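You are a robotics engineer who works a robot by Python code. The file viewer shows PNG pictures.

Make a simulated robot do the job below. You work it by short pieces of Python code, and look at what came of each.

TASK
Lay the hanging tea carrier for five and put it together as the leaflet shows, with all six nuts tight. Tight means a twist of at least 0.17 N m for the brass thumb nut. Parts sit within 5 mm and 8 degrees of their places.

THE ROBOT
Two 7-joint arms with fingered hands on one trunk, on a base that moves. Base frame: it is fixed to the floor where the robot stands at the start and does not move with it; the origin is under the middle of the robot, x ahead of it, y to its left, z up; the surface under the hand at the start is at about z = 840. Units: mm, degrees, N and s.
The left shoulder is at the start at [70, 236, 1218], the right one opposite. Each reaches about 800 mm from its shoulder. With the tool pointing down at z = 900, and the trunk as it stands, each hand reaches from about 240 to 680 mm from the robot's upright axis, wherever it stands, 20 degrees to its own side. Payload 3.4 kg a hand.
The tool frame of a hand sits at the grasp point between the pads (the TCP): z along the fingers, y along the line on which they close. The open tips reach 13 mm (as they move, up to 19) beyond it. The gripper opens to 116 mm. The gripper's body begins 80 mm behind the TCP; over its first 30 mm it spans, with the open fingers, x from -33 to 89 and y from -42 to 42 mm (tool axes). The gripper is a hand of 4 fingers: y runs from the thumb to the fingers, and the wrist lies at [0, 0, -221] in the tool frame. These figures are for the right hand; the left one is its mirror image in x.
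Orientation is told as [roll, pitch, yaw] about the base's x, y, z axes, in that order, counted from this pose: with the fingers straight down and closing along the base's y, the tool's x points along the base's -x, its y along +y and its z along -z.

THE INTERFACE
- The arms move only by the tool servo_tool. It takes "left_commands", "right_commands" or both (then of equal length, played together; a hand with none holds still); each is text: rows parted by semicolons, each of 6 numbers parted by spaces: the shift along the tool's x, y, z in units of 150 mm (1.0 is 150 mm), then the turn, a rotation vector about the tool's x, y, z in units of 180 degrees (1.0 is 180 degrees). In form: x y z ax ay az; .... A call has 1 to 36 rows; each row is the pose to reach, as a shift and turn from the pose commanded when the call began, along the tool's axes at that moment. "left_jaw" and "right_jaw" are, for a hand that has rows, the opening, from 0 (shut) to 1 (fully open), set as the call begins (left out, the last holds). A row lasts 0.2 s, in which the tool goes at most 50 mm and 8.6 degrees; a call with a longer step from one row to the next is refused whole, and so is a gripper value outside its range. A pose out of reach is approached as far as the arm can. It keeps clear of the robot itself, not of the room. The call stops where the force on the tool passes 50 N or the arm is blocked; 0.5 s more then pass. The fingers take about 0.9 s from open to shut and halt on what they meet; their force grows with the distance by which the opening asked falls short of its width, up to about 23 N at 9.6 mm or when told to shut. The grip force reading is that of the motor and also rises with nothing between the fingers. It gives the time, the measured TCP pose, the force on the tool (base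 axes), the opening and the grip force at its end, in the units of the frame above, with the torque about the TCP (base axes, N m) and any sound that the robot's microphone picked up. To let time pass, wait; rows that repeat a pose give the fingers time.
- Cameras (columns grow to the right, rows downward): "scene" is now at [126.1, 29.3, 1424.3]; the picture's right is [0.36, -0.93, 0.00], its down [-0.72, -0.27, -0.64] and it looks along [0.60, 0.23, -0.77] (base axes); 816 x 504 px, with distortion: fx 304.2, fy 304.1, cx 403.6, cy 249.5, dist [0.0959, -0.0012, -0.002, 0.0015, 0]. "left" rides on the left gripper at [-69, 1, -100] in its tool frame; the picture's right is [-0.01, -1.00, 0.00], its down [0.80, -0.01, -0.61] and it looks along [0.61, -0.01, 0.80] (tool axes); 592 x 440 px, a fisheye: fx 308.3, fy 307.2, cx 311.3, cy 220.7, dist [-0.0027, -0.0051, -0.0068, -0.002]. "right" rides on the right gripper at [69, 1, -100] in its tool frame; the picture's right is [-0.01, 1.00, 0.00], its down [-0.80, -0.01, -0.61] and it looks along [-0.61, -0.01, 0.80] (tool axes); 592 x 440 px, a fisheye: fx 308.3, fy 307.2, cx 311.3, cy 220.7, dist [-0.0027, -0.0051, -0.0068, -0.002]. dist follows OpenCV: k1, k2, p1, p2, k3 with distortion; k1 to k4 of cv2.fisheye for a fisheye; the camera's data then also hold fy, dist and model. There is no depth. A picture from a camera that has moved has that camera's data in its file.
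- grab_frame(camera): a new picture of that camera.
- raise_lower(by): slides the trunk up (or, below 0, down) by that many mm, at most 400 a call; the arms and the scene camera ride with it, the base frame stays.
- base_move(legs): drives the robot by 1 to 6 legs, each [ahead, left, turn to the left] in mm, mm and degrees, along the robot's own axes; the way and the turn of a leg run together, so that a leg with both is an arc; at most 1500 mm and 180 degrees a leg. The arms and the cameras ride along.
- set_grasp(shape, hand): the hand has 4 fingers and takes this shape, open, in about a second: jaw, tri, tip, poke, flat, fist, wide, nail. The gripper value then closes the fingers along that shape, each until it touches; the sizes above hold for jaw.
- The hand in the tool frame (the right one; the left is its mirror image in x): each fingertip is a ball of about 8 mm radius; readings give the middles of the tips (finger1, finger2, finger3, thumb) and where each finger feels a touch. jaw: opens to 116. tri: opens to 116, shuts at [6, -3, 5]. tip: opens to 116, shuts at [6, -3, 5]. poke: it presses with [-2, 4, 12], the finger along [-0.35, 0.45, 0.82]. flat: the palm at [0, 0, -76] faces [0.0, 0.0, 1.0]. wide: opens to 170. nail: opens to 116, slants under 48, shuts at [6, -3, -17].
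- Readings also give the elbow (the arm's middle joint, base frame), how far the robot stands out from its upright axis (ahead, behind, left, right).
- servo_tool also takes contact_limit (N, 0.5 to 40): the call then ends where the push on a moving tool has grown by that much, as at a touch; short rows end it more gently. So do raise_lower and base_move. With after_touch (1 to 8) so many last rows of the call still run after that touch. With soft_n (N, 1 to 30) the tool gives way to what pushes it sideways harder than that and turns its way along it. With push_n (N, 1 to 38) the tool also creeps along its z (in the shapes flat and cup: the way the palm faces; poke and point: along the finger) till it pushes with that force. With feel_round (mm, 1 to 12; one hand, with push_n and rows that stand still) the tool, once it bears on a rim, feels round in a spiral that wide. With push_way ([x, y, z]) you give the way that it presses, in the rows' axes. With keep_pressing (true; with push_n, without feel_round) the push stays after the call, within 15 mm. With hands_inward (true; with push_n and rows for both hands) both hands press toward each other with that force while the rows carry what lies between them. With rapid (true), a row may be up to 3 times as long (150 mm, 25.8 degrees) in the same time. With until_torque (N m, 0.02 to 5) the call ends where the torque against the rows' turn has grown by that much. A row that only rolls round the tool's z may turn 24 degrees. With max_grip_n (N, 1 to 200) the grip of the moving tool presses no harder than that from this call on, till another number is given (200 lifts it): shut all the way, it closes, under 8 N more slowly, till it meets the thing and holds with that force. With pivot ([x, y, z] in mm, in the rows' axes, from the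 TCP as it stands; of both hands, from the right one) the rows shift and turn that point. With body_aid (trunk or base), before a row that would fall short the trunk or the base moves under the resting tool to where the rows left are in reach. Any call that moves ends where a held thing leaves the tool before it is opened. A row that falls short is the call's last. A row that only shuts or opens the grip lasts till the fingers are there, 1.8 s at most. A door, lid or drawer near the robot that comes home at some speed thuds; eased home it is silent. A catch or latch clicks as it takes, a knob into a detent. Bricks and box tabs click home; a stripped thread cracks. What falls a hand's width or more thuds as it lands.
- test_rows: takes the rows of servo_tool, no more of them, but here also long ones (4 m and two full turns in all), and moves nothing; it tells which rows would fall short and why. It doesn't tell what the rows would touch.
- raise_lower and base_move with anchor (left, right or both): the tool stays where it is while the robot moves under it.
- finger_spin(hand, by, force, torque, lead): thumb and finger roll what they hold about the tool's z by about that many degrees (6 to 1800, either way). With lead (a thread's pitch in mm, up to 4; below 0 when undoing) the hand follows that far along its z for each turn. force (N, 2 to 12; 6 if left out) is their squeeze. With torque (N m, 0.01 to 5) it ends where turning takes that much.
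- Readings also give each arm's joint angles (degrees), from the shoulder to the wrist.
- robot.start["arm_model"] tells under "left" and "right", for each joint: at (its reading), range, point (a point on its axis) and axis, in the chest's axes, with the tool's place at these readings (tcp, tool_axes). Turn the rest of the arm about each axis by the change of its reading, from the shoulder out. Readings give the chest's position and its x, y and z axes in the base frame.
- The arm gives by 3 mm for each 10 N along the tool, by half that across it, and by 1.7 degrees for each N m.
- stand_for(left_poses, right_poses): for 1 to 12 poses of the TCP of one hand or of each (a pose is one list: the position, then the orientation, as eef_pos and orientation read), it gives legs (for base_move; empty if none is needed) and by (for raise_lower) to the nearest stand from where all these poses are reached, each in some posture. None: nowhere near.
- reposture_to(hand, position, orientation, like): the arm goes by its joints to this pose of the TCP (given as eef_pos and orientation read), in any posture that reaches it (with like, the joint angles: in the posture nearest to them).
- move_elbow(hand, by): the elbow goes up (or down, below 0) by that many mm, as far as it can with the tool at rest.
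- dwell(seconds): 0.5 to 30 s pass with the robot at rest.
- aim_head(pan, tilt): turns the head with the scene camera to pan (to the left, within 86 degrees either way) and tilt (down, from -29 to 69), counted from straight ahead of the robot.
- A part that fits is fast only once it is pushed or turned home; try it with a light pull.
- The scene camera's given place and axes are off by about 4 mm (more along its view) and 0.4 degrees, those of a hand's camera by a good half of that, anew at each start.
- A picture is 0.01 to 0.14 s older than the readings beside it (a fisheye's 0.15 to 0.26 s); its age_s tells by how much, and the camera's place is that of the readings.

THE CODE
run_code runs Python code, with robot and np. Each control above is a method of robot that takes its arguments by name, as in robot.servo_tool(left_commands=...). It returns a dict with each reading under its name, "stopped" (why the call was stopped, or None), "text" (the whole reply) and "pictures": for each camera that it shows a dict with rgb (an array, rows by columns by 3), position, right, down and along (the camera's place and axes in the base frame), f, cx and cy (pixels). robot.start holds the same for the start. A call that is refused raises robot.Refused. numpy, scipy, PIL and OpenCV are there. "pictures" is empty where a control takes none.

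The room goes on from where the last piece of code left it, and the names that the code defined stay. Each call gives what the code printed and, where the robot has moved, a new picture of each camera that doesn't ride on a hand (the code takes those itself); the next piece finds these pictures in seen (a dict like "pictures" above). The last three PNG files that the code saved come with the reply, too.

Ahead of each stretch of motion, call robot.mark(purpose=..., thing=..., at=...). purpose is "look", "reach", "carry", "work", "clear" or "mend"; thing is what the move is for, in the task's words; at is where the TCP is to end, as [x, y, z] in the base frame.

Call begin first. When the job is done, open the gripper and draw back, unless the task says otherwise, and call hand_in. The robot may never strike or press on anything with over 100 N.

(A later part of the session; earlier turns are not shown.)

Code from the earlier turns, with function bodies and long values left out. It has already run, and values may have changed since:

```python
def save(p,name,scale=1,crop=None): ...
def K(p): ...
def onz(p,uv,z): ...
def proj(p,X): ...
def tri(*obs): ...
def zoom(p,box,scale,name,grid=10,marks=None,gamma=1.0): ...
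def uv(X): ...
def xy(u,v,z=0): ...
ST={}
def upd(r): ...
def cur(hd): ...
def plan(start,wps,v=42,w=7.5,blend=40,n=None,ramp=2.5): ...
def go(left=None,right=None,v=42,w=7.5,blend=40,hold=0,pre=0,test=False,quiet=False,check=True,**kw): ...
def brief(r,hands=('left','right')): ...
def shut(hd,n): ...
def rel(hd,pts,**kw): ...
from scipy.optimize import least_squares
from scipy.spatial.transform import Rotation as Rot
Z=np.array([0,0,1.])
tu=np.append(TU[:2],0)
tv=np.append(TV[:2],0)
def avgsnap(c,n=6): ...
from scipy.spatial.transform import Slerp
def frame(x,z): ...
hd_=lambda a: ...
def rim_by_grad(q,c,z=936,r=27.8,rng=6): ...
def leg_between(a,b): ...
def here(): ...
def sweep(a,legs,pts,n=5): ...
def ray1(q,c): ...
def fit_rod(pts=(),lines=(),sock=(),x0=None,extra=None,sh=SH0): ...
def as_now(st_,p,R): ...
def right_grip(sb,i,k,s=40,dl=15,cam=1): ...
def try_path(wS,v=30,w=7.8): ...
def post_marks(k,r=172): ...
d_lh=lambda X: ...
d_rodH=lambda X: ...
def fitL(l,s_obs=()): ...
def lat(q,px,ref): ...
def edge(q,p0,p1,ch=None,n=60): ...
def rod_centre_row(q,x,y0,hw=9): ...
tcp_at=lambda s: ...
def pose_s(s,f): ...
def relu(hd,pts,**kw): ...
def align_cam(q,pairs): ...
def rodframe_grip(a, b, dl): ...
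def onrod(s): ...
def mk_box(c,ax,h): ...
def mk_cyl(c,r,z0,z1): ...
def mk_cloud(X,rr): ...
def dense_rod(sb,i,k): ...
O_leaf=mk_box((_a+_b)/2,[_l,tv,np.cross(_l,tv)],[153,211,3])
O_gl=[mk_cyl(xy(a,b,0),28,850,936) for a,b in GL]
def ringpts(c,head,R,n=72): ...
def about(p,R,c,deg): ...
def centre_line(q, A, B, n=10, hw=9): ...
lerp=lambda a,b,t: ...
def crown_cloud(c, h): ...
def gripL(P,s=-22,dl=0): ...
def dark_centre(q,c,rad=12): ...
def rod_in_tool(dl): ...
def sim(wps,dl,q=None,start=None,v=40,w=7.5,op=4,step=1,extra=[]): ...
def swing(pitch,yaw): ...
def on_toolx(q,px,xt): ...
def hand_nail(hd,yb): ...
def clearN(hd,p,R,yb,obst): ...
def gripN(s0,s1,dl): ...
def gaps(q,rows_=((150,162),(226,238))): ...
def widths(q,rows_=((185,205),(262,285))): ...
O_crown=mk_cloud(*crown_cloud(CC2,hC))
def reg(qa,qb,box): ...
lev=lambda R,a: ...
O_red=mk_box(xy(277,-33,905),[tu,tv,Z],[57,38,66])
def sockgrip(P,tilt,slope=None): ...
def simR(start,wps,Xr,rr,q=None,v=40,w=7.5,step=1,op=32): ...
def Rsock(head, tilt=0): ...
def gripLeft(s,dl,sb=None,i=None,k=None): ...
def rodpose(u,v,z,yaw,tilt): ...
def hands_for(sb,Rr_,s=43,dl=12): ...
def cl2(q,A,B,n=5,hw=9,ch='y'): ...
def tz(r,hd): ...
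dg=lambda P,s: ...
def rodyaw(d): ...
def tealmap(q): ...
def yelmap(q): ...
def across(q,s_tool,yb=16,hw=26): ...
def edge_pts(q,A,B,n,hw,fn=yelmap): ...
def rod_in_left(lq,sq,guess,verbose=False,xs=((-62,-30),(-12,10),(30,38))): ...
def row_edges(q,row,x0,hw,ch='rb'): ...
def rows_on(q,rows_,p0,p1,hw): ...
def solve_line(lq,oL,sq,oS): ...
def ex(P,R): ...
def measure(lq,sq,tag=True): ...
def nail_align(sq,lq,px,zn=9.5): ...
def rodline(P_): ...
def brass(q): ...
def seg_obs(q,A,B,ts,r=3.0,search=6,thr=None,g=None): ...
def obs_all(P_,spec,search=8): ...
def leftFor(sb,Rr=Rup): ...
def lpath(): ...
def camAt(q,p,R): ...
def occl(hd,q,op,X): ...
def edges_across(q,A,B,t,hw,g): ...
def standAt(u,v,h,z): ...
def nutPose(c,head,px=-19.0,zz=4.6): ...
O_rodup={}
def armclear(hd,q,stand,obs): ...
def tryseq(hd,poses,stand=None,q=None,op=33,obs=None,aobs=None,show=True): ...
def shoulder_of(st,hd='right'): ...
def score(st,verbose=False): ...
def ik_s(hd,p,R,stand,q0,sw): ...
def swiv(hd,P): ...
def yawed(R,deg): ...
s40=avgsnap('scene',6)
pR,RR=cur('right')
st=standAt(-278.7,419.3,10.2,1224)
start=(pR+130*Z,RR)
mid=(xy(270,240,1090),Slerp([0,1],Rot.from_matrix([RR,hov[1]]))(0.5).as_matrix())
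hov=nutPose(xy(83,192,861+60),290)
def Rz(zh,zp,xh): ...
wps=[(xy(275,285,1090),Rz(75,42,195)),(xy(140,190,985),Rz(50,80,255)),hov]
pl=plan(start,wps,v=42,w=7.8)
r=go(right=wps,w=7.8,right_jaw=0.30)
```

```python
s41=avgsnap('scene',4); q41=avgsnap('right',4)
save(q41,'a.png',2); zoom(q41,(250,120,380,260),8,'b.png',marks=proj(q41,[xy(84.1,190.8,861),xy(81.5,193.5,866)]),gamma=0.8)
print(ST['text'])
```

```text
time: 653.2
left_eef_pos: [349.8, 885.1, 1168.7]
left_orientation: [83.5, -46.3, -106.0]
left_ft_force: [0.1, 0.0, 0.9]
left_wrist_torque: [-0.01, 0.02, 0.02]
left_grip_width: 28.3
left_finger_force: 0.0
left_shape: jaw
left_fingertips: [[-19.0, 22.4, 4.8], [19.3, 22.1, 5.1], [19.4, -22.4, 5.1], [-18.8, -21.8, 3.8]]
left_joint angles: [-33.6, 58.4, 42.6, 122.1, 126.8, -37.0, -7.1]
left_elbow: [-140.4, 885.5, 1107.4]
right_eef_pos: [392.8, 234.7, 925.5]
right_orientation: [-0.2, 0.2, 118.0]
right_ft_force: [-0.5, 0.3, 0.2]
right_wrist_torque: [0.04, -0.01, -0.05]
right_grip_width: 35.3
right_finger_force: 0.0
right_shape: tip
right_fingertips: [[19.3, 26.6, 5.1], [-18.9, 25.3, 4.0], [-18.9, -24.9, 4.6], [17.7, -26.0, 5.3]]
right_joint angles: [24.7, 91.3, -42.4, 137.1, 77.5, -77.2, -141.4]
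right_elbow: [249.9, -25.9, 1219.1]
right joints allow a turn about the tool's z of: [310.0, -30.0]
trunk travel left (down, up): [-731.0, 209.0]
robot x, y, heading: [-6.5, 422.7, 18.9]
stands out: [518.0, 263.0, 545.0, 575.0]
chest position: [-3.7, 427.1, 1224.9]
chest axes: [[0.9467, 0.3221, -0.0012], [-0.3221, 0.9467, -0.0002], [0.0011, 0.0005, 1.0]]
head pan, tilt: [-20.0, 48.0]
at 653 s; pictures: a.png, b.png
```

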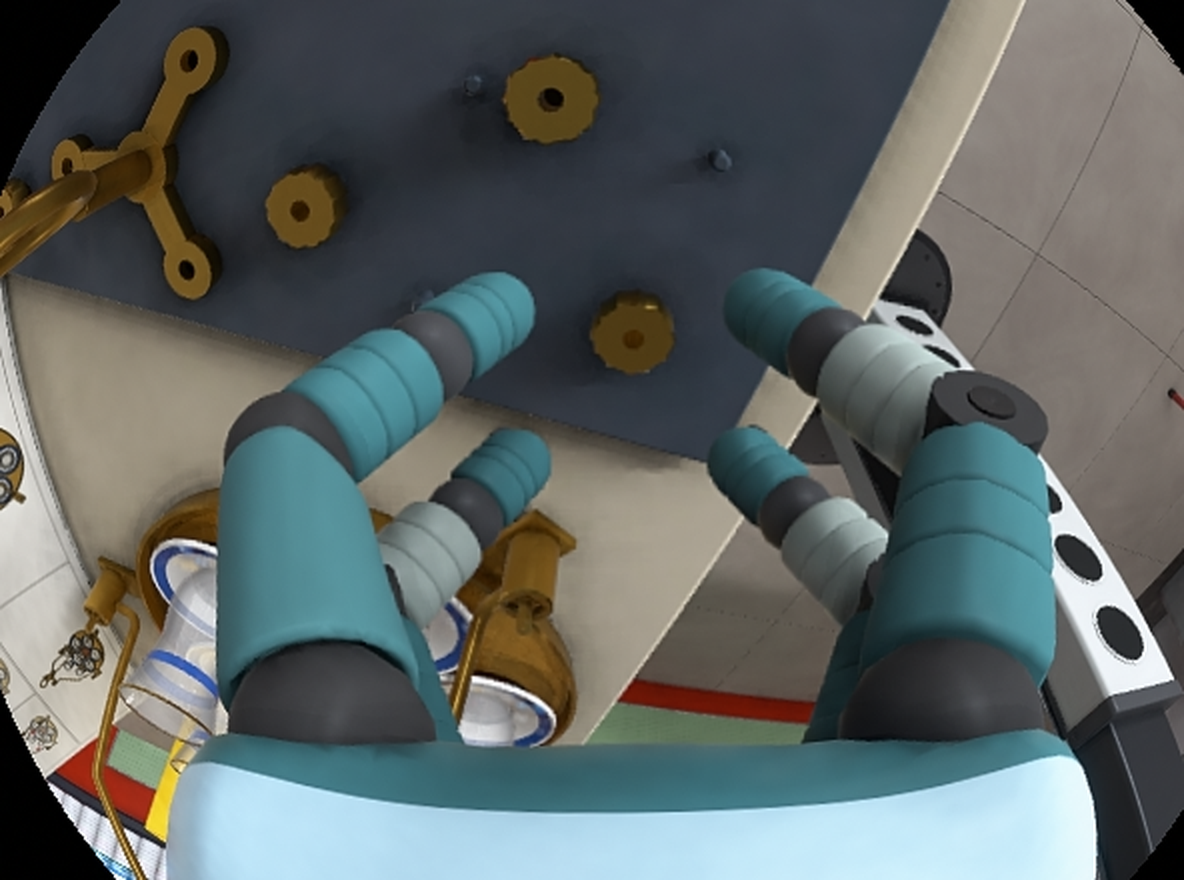

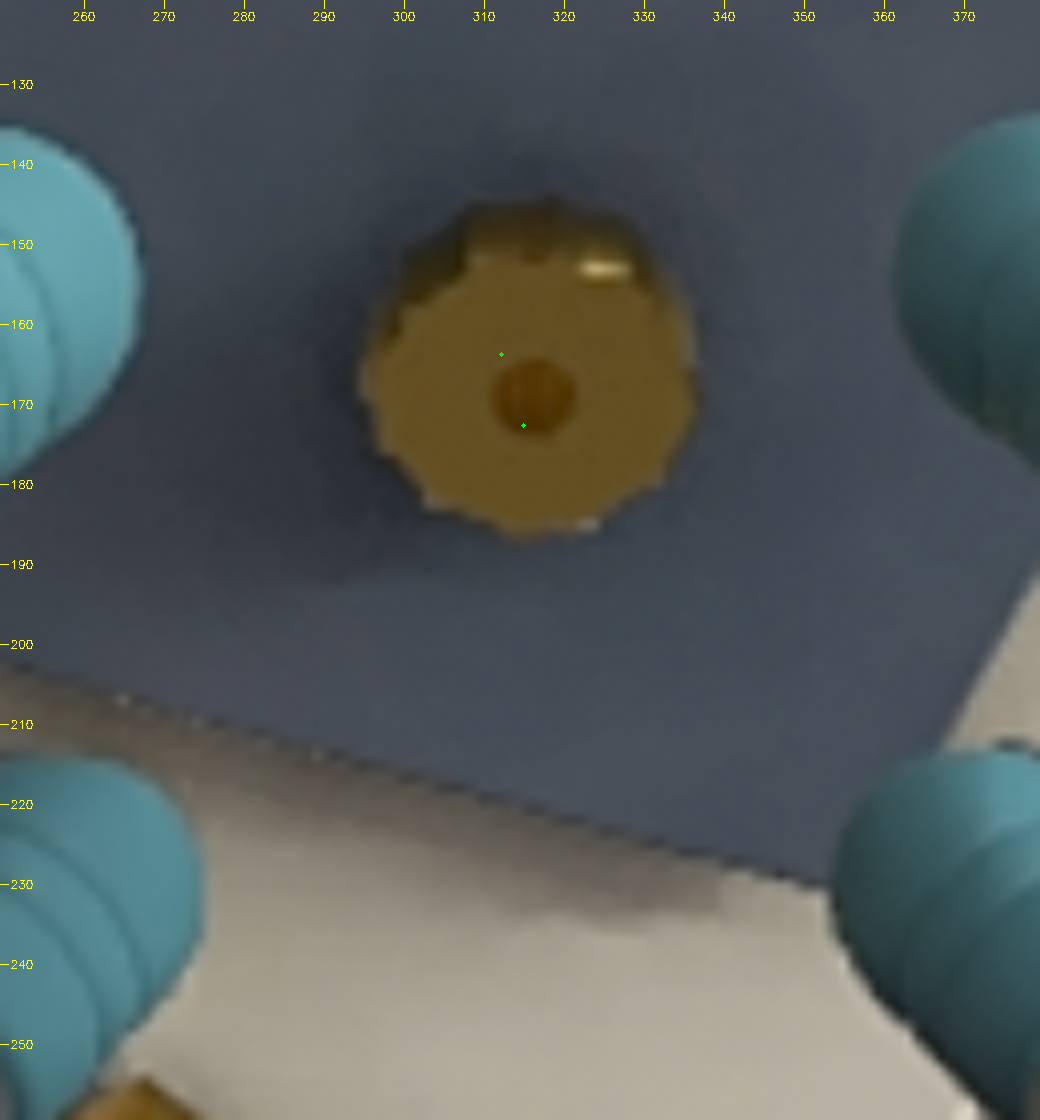

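```python
zoom(s41,(425,320,545,372),10,'a.png',gamma=0.7); zoom(q41,(120,10,380,140),5,'b.png',gamma=0.6); zoom(q41,(225,240,305,330),10,'c.png',gamma=0.7)
for k,cq,cs in(('A',(316.2,169.2),(520.3,308.9)),('B',(275.3,48.6),(543.0,282.7)),('C',(149.5,105),(502.0,258.5))):
    X,res=tri((q41,cq),(s40,cs)); print(k,np.round(uv(X),1),res,[np.round(uv(onz(q41,cq,z_)),1) for z_ in(861,866)])
d=np.linalg.norm(onz(q41,(316.2,169.2),864)-q41['position']); print(d,42.6*d/q41['f'],10.4*d/q41['f'])
print('board edge/pegs',[np.round(uv(tri((q41,a),(s40,b))[0]),1) for a,b in(((360,79.5),(554.5,310)),((236,42),(534.5,276.5)))])
```

```text
A [ 81.8 192.3 864.3] [0.7 0.7] [array([ 80.6, 193.5, 861. ]), array([ 81.6, 191. , 866. ])]
B [125.3 132.2 863.8] [0.8 0.8] [array([124.9, 132. , 861. ]), array([124.5, 131.4, 866. ])]
C [188.7 180.4 864.2] [0.5 0.5] [array([189.6, 181.5, 861. ]), array([187.3, 179.4, 866. ])]
184.11245550290045 25.440125217072847 6.210734794778348
board edge/pegs [array([ 76.6, 134.4, 855.5]), array([147.1, 134.7, 854.6])]
at 653 s; pictures: a.png, b.png, c.png
```

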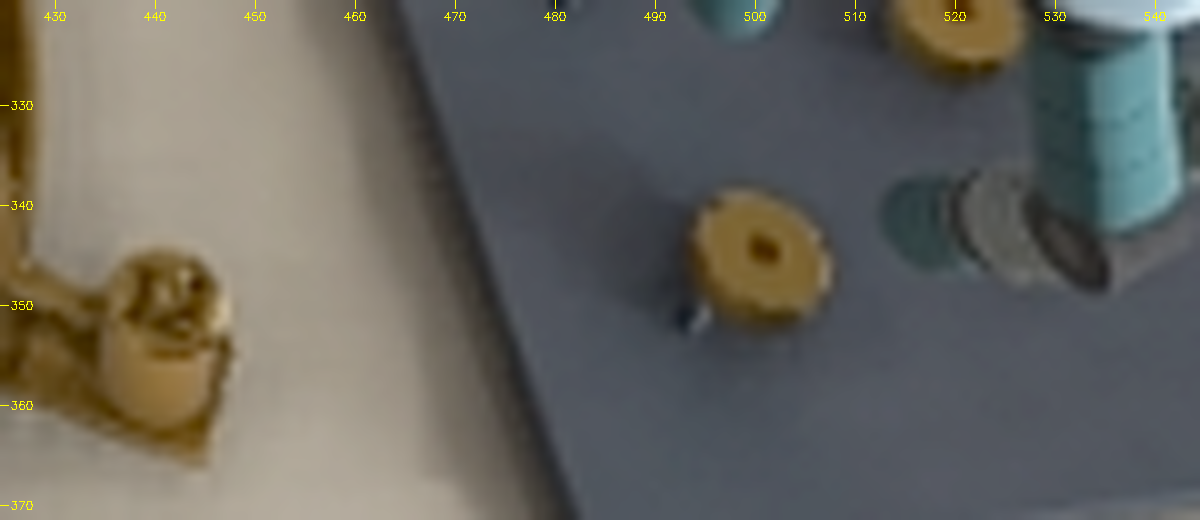

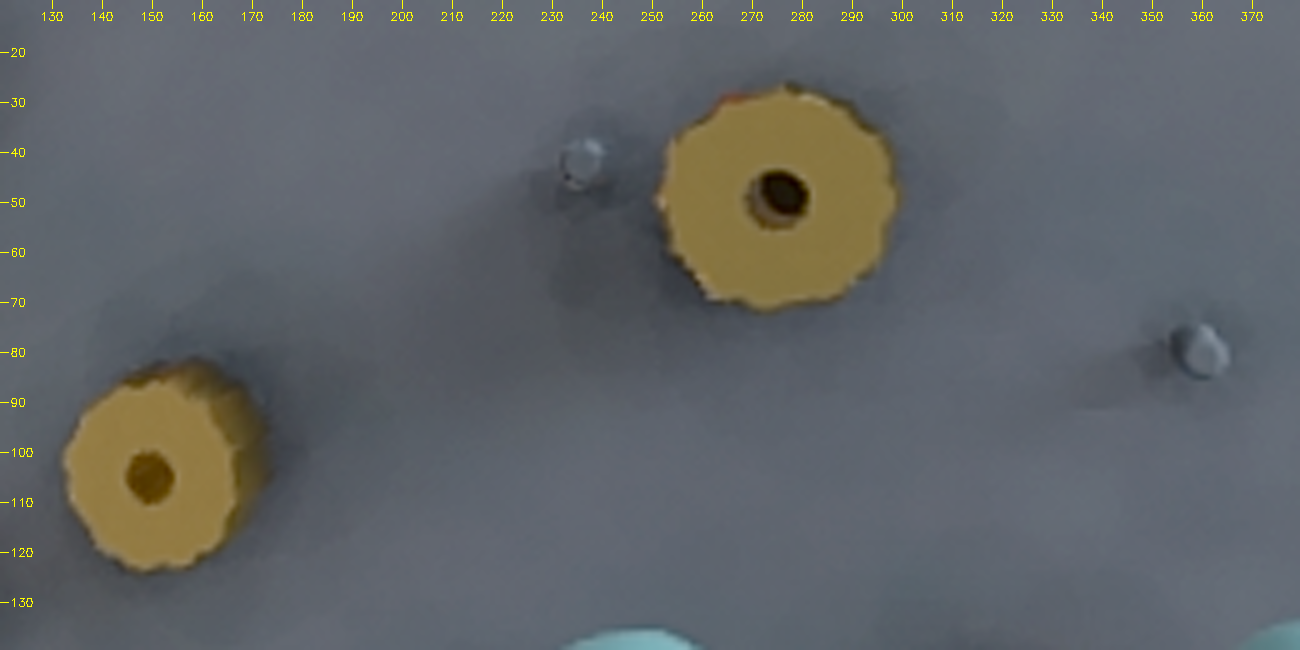

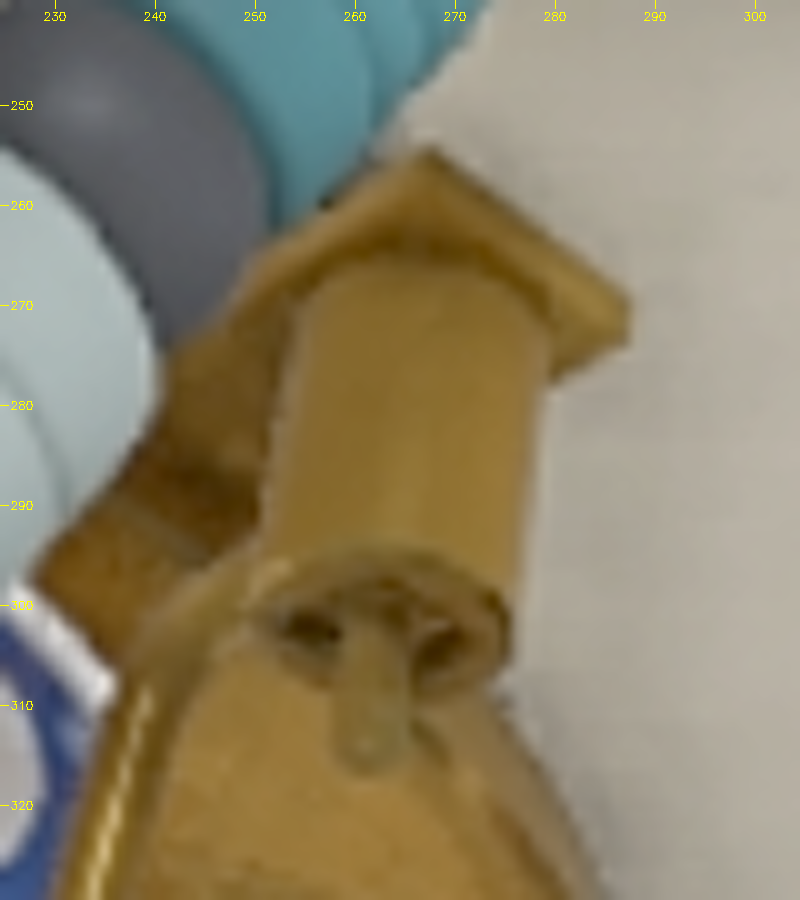

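```python
cA=onz(q41,(316.2,169.2),864); g=nutPose(np.r_[cA[:2],860+15],290)
pR,RR=cur('right'); print(np.round(RR.T@(g[0]-pR),1))
r=go(right=[g],v=25)
q42=avgsnap('right',4)
TL=lambda q,pts:q['tcp'][0]+np.array(pts,float)@q['tcp'][1].T
zoom(q42,(230,150,400,290),7,'b.png',marks=proj(q42,np.vstack([cA,TL(q42,ST['right_fingertips'])])),gamma=0.8); print(ST['right_fingertips'])
```

```text
[ 1.2  2.8 45.9]
right pos [390.8, 230.8, 880.0] rpy [0.6, -0.2, 118.6] F [0.0, 0.3, 0.3] T [-0.02, 0.03, -0.01] w 35.3 gf 0.0 q [20, 87, -46, 133, 70, -73, -142]
  t 654.4 chest z 1224.9 []
[[19.3, 26.6, 5.1], [-18.9, 25.3, 4.0], [-18.9, -24.9, 4.6], [17.7, -26.0, 5.3]]
at 654 s; pictures: scene, b.png
```

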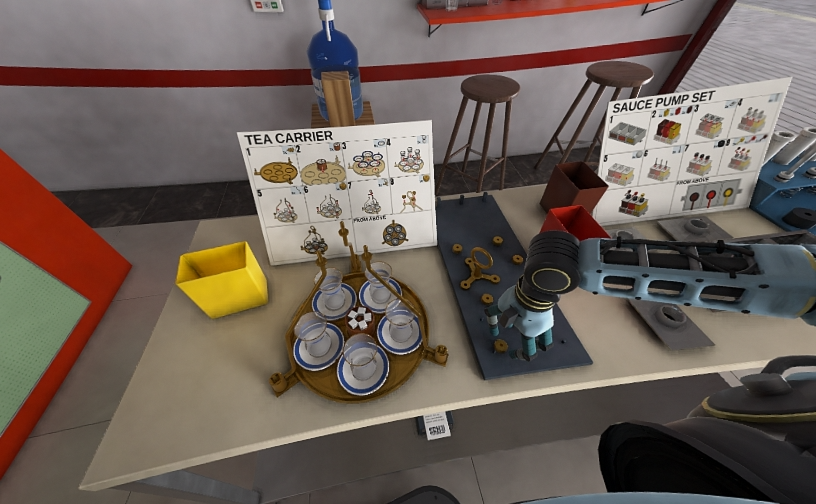

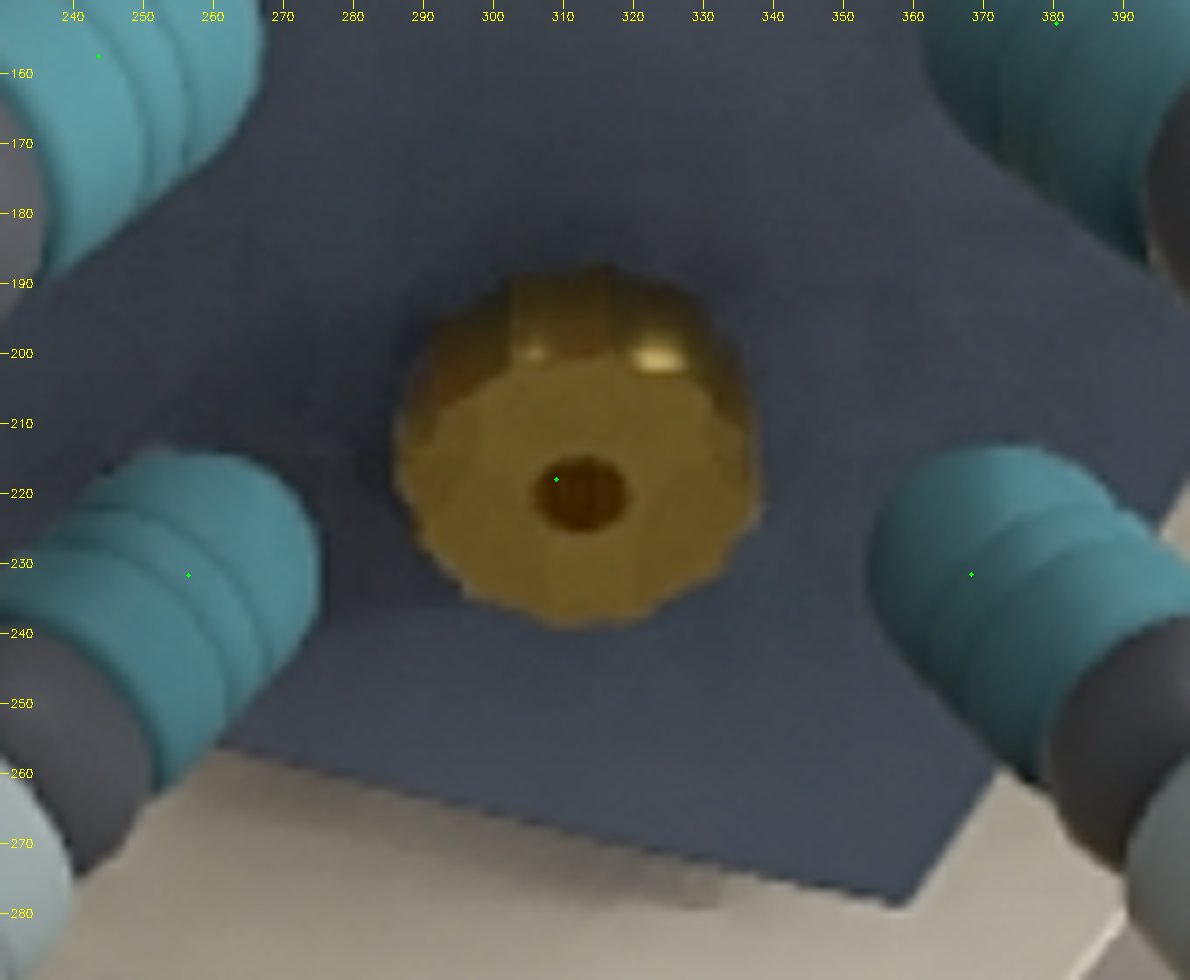

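```python
X,res=tri((q41,(316.2,169.2)),(q42,(312.4,220.2))); pR,RR=cur('right')
print(np.round(uv(X),1),res,np.round(RR.T@(X-pR),2))
X3,res=tri((s40,(520.3,308.9)),(q42,(312.4,220.2)),(s41,(500.9,344.4))); print(np.round(uv(X3),1),res,np.round(RR.T@(X3-pR),2))
for z_ in(863,864,865): print(z_,np.round(RR.T@(onz(q42,(312.4,220.2),z_)-pR),2))
print(proj(q42,TL(q42,[[-19,0,4.6],[-19,1,4.6],[-18,0,4.6],[-19,0,5.6],[-19,0,0.6]])))
# board height from its corner and edge
zoom(q42,(340,260,380,295),14,'a.png',grid=5); zoom(q41,(335,212,375,247),14,'b.png',grid=5); zoom(s40,(485,335,520,360),14,'c.png',grid=5,gamma=.7)
```

```text
[ 81.5 189.  869.5] [0.8 0.8] [-17.2  -0.5  10.6]
[ 81.1 192.7 865.5] [0.8 1.8 1. ] [-20.8  -1.4  14.5]
863 [-22.2   0.3  17.1]
864 [-21.4   0.3  16.1]
865 [-20.7   0.3  15.1]
[[311.8 231.5]
 [314.  231.5]
 [311.8 229.8]
 [311.8 230.1]
 [311.8 237.3]]
at 654 s; pictures: a.png, b.png, c.png
```

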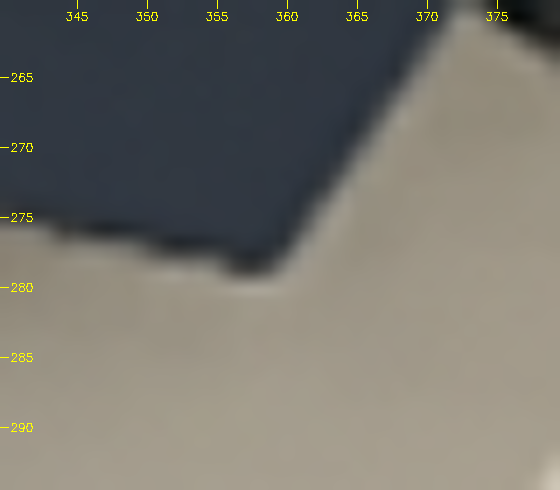

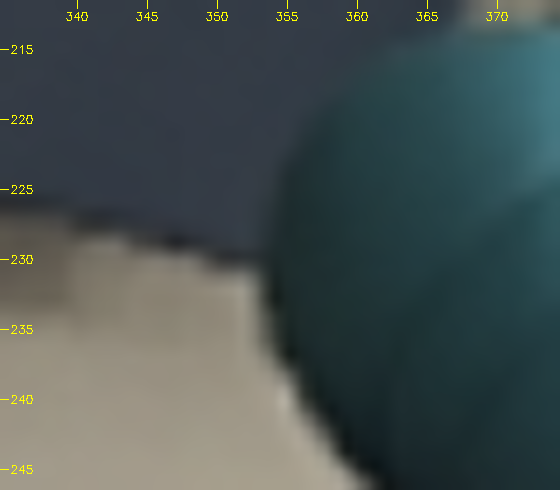

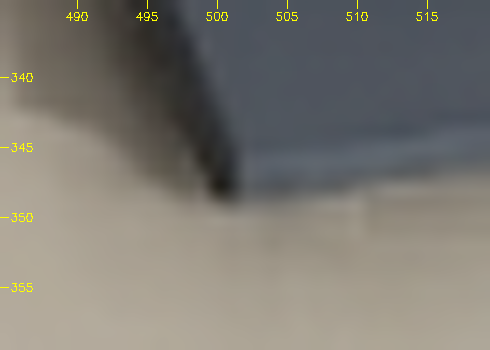

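```python
r=rel('right',[(-1.5,-0.5,5),(-2.0,-0.7,10),(-2.0,-0.7,14),(-2.0,-0.7,16)],contact_limit=3)
q43=avgsnap('right',4); s43=avgsnap('scene',4)
zoom(q43,(230,170,400,300),7,'b.png',marks=proj(q43,TL(q43,[[-19,1,0],[-19,-24.5,4.6],[-19,26.5,4.6]])),gamma=0.8); zoom(s43,(475,315,545,372),14,'a.png',gamma=0.7); print(ST['right_fingertips'],ST.get('right_touch'))
```

```text
right pos [391.2, 232.3, 864.9] rpy [0.6, -0.2, 118.5] F [0.2, 0.3, 0.1] T [0.0, 0.02, -0.02] w 35.3 gf 0.1 q [19, 85, -48, 132, 67, -73, -142]
  t 655.8 chest z 1224.9 []
[[19.3, 26.6, 5.1], [-18.9, 25.3, 4.0], [-18.9, -24.9, 4.6], [17.7, -26.0, 5.3]] [[18.4, 18.0, 3.9], None, None, [19.3, -13.1, 7.2]]
at 656 s; pictures: scene, b.png, a.png
```

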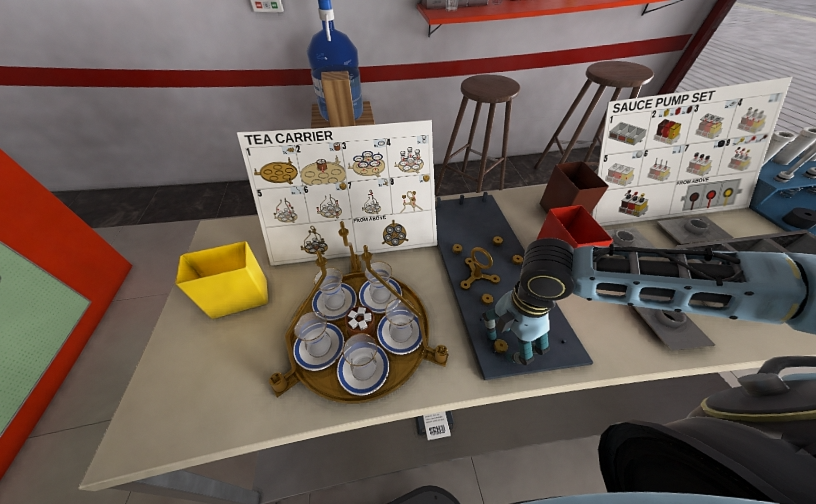

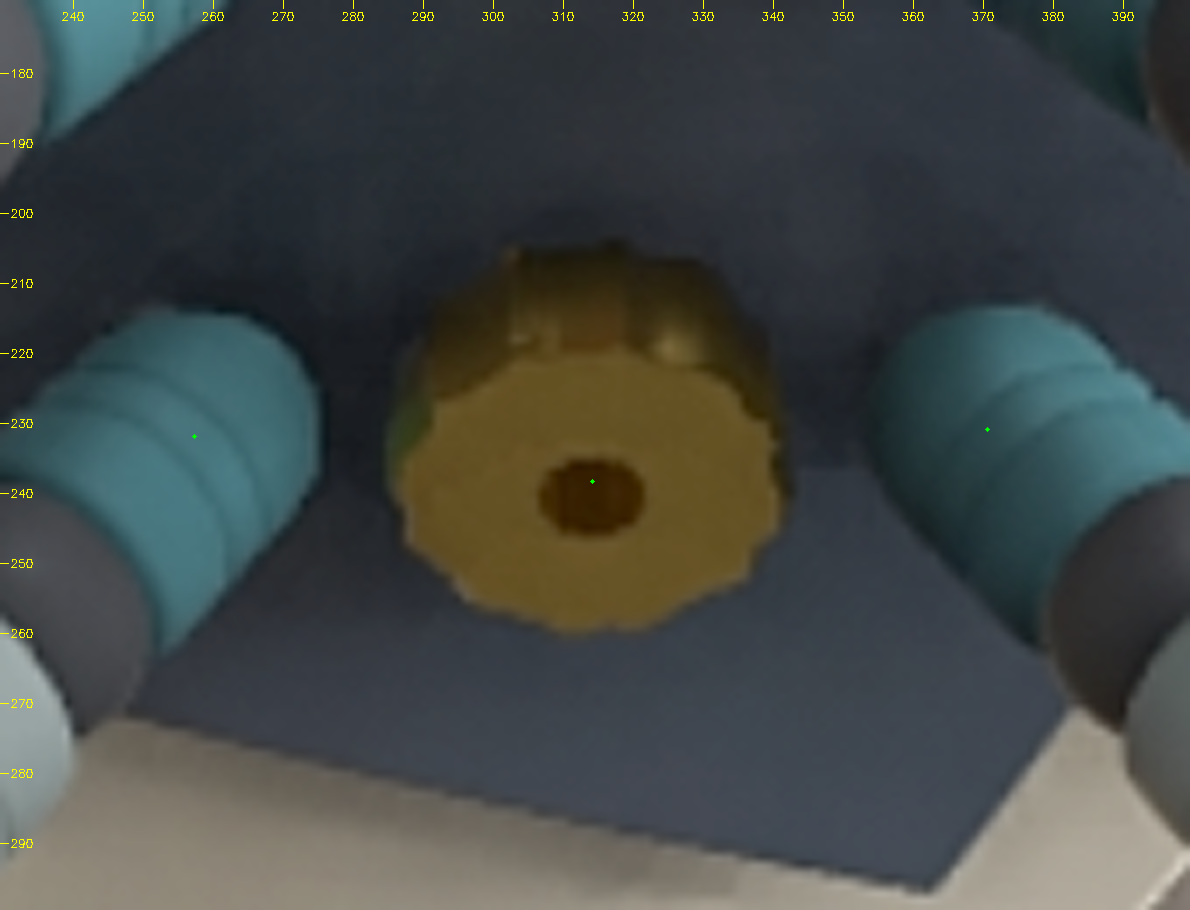

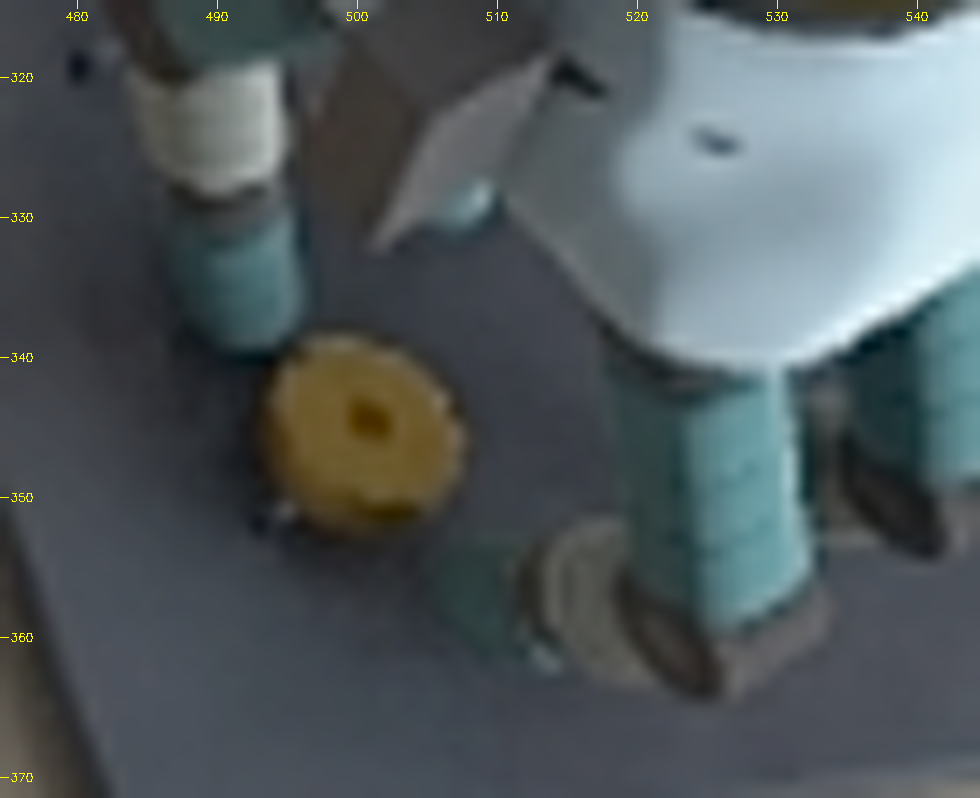

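```python
def jac(q,X,R): return np.column_stack([(proj(q,X+R[:,j])-proj(q,X))[0] for j in range(3)])
pR,RR=cur('right'); B0=pR+RR@np.array([-19,1,4.6])
Js,Jq=jac(s43,B0,RR),jac(q43,B0,RR); print(np.round(Js,2),np.round(Jq,2),proj(s43,B0),proj(q43,B0))
d=np.linalg.lstsq(np.vstack([Js,Jq]),np.r_[0.15,-1.95,314.1-314.1,240.5-231.5],rcond=None)[0]; print(d)
```

```text
[[ 0.4  0.4 -0.1]
 [-0.2  0.4  0.2]] [[-0.   2.2 -0. ]
 [-1.7 -0.  -1.4]] [[501.4 346.5]] [[314.  231.5]]
[-0.1 -0.1 -6.2]
at 656 s; pictures: none, as the robot has not moved
```

```python
print([np.round(uv(onz(q41,(261.5,314.0),z_)),1) for z_ in(890,892,894)],np.round(uv(onz(q41,(263.2,302.0),877)),1),np.round(uv(onz(s40,(448.8,313.8),877)),1),np.round(uv(onz(s41,(440.9,349.3),877)),1))
print(np.round(uv(tri((q41,(263.2,302.0)),(s40,(448.8,313.8)),(s41,(440.9,349.3)))[0]),1))
hovP=nutPose(xy(84,312.5,920),290)
wps=[(pR+38*Z,RR),(xy(88,235,928),hovP[1]),hovP]
pl=plan((pR,RR),wps,v=40,w=7.5); print(len(pl))
q=tryseq('right',pl+[nutPose(xy(84,312.5,z_),h_) for z_,h_ in((895,290),(893,240),(885,190),(885,290))],None,None,25,obs=[O_rodup['right'],O_gl[1]],aobs=[O_rodup['right']])
```

```text
[array([ 84. , 308.7, 890. ]), array([ 84.4, 305.8, 892. ]), array([ 84.8, 302.9, 894. ])] [ 83.7 310.2 877. ] [ 84.3 312.1 877. ] [ 85.2 312.  877. ]
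[ 84.5 311.8 876.4]
7
[ 88. 174. 872.] [  20   85  -47  132   68  -74 -142] 0.0 hand [101, 133] arm [164] elb [ -83.  -58. 1189.]
[ 88. 176. 892.] [  22   87  -45  134   72  -76 -142] 0.0 hand [103, 131] arm [175] elb [ -84.  -59. 1198.]
[ 88. 201. 914.] [  25   82  -44  136   72  -83 -138] 0.0 hand [87, 108] arm [170] elb [ -73.  -53. 1180.]
[ 88. 233. 924.] [  29   73  -45  137   70  -92 -133] 0.0 hand [68, 79] arm [154] elb [ -53.  -37. 1147.]
[ 89. 267. 926.] [  33   63  -48  135   67  -98 -128] 0.0 hand [36, 48] arm [123] elb [ -30.  -11. 1117.]
[ 90. 288. 925.] [  35   58  -50  134   65 -101 -126] 0.0 hand [18, 31] arm [104] elb [ -17.    6. 1101.]
[ 90. 295. 925.] [  36   56  -51  133   64 -102 -125] 0.0 hand [12, 24] arm [97] elb [ -13.   12. 1097.]
[ 90. 295. 900.] [  34   56  -53  131   60  -98 -126] 0.0 hand [10, 14] arm [92] elb [ -19.   12. 1091.]
[ 74. 296. 898.] [  25   53  -46  134   56 -102  -77] 0.0 hand [11, 51] arm [96] elb [ -35.   16. 1071.]
[ 65. 309. 890.] [  16   45  -40  134   48 -109  -30] 0.0 hand [10, 30] arm [87] elb [ -54.   40. 1033.]
[ 90. 295. 890.] [  29   54  -50  130   57  -99 -128] 0.0 hand [9, 14] arm [87] elb [ -27.   15. 1079.]
at 656 s; pictures: none, as the robot has not moved
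```

```python
r=shut('right',7); print(r.get('right_touch'))
T=r.get('right_touch')
if T and T[1] is not None and T[2] is not None and r['right_finger_force']>4:
    robot.mark(purpose='carry',thing='thumb nut to the right post',at=[float(v) for v in nutPose(xy(84,312,897),290)[0]])
    r=go(right=wps,v=40); print(r['right_fingertips'],r.get('right_touch'))
```

```text
right pos [391.0, 232.7, 864.5] rpy [0.6, -0.2, 118.5] F [-0.1, -0.8, -1.0] T [-0.01, 0.01, -0.01] w 4.7 gf 7.1 q [19, 85, -48, 132, 67, -73, -142]
  t 658.1 chest z 1224.8 ['right_touch: [-, [-18.7, 12.8, 4.1], [-17.8, -11.2, 3.5], -]']
  tips [[19.2, 7.7, 4.6], [-18.7, 19.0, 3.0], [-19.0, -15.8, 4.9], [18.3, -4.5, 4.7]]
[None, [-18.7, 12.8, 4.1], [-17.8, -11.2, 3.5], None]
right pos [376.9, 353.2, 924.0] rpy [-0.5, 0.1, 118.1] F [-0.4, 0.2, -1.5] T [-0.01, 0.03, -0.01] w 4.7 gf 7.6 q [36, 57, -51, 134, 64, -101, -125]
  t 660.1 chest z 1223.4 ['right_touch: [-, [-18.7, 13.1, 4.0], [-18.2, -10.6, 3.5], -]']
[[19.2, 7.7, 4.6], [-18.7, 19.0, 3.0], [-19.0, -15.8, 4.9], [18.3, -4.5, 4.7]] [None, [-18.7, 13.1, 4.0], [-18.2, -10.6, 3.5], None]
at 660 s; pictures: scene
```

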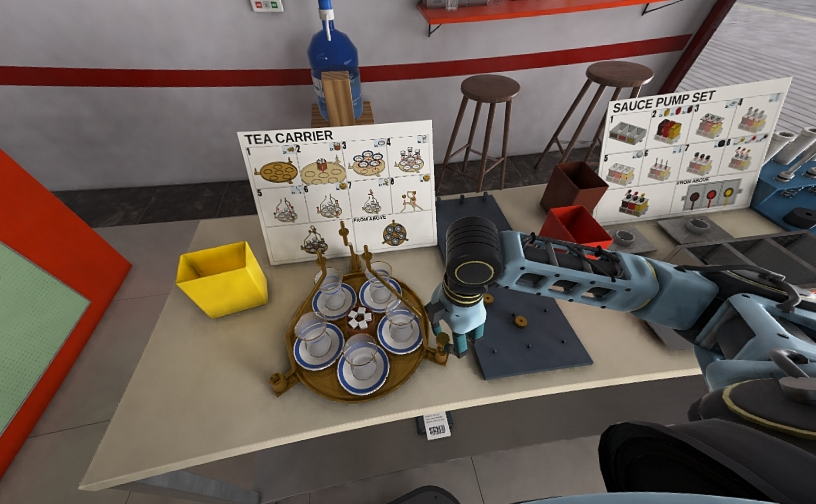

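```python
q44=avgsnap('right',4); s44=avgsnap('scene',4)
SR=xy(84.3,311.8,892)
zoom(q44,(250,140,380,290),7,'b.png',marks=proj(q44,np.vstack([TL(q44,[[-19,1,-1.6]]),SR,SR-15*Z,SR-47*Z])),gamma=0.7); zoom(s44,(415,315,475,372),14,'a.png',gamma=0.7,marks=proj(s44,[SR,SR-15*Z]))
```

```text
at 660 s; pictures: b.png, a.png
```

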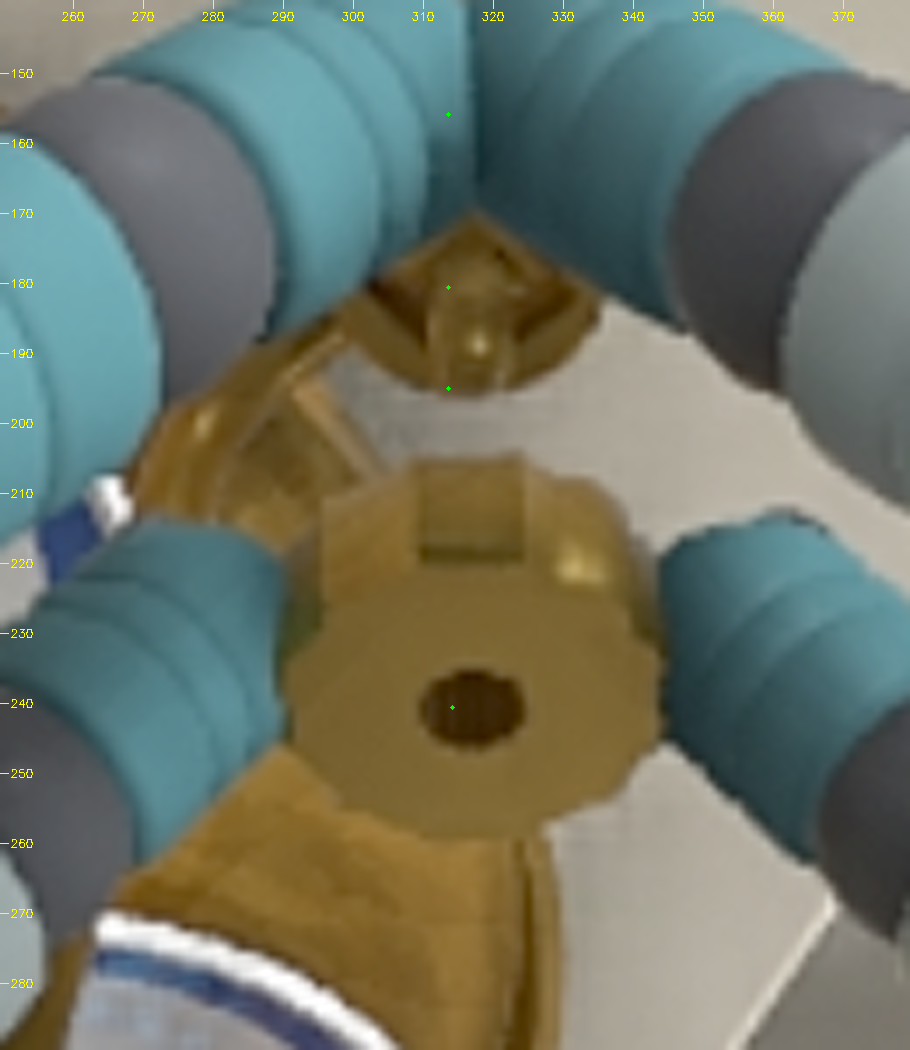

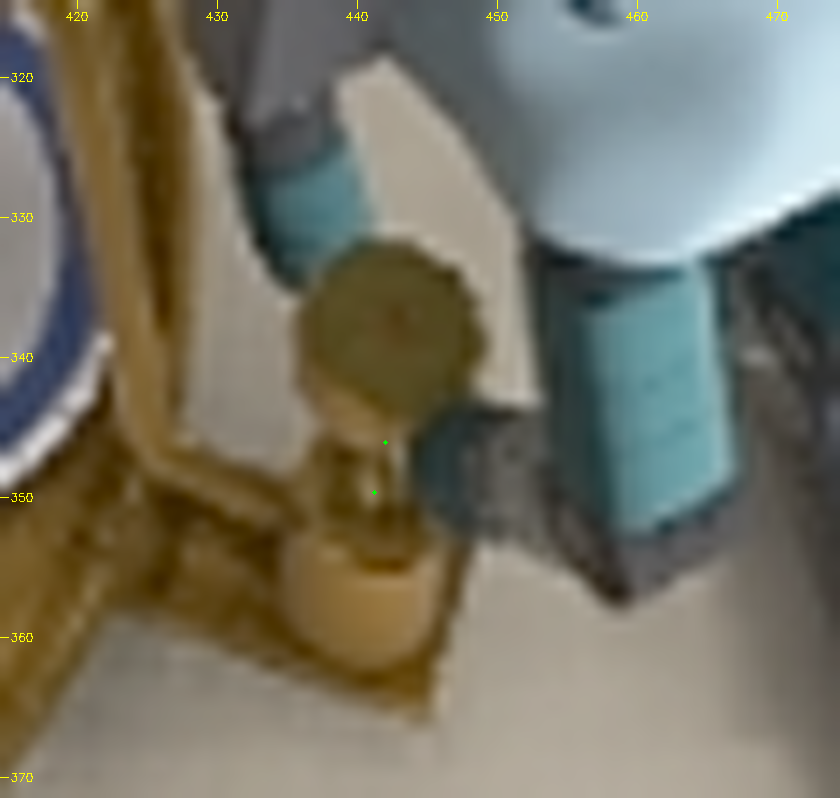

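```python
def offset(q,s,nq,ns,sq,ss,zn=-1.6,zs=877.,ws=1.0):
    """nut top centre (nq,ns) and socket top centre (sq,ss) in hand and scene picture -> nut in the tool frame, socket-nut in tool axes"""
    p,R=q['tcp']; d=ray1(q,nq); o=np.array(q['position']); t=(zn-(R.T@(o-p))[2])/(R.T@d)[2]; N=o+t*d
    def f(x):
        S=N+x; return np.r_[(proj(q,S)[0]-sq)/0.5,((proj(s,S)-proj(s,N))[0]-(np.array(ss)-ns))/0.25*ws,(S[2]-zs)/1.2]
    r_=least_squares(f,[0,0,-45.]); 
    print('nut in tool',np.round(R.T@(N-p),2),'N z',round(N[2],1),'offset tool',np.round(R.T@r_.x,2),'world uv',np.round([r_.x@tu,r_.x@tv,r_.x[2]],2),'res',np.round(r_.fun,1),'S',np.round(uv(N+r_.x),1)); return N,r_.x
N,dx=offset(q44,s44,(317.0,240.9),(442.6,337.7),(316.8,180.2),(440.9,349.3))
zoom(s44,(428,328,455,366),24,'a.png',gamma=0.7,marks=[(442.6,337.7),(440.9,349.3)],grid=5)
```

```text
nut in tool [-19.2   2.2  -1.6] N z 925.5 offset tool [ 1.7  0.7 48.9] world uv [  0.4  -1.8 -48.9] res [-0.3  0.2  0.5  0.3 -0.3] S [ 82.6 311.3 876.6]
at 660 s; pictures: a.png
```

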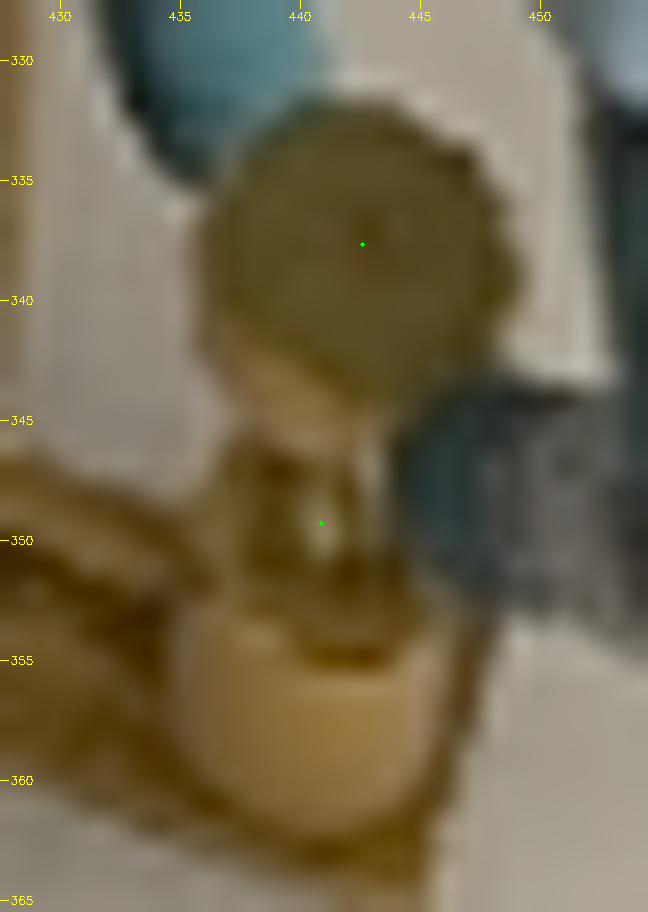

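```python
r=rel('right',[(1.2,0.45,5),(1.6,0.6,10),(1.6,0.6,15)]+[(1.6,0.6,z) for z in(18.5,21,23.5,26,28.5,31,33.5)],contact_limit=3); print(r['right_fingertips'],r.get('right_touch'))
```

```text
right pos [376.3, 352.3, 894.9] rpy [-0.5, 0.1, 118.1] F [0.2, -2.3, -0.4] T [-0.01, 0.03, -0.01] w 4.7 gf 6.7 q [33, 57, -53, 132, 60, -97, -126]
  t 662.8 chest z 1223.4 ['right_touch: [-, [-19.1, 13.1, 4.7], [-17.7, -11.0, 4.0], -]', "stopped in row 10 (right hand): the force on the tool changed by as much as was asked; the commanded pose now lies on the row's line, as far along as the tool got"]
[[19.2, 7.7, 4.6], [-18.4, 18.6, 4.1], [-19.0, -15.8, 4.9], [18.3, -4.5, 4.7]] [None, [-19.1, 13.1, 4.7], [-17.7, -11.0, 4.0], None]
at 663 s; pictures: scene
```

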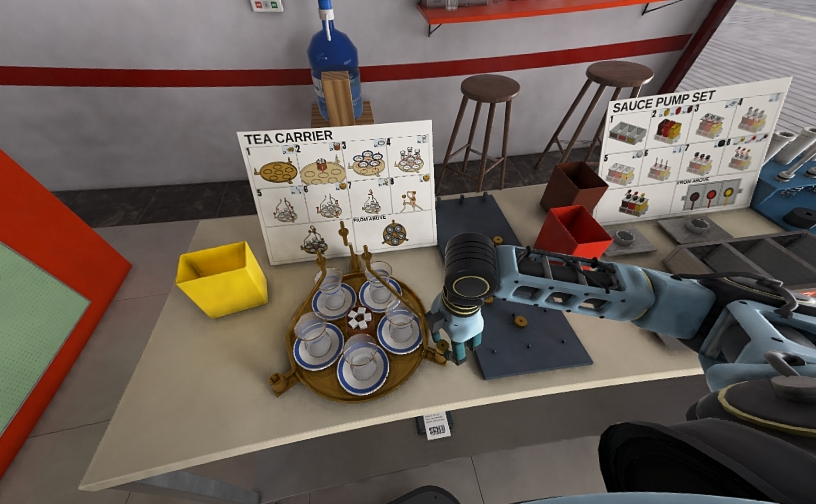

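```python
q45=avgsnap('right',4); s45=avgsnap('scene',4)
zoom(q45,(250,140,380,290),7,'b.png',gamma=0.7); zoom(s45,(415,315,475,372),14,'a.png',gamma=0.7)
```

```text
at 663 s; pictures: b.png, a.png
```

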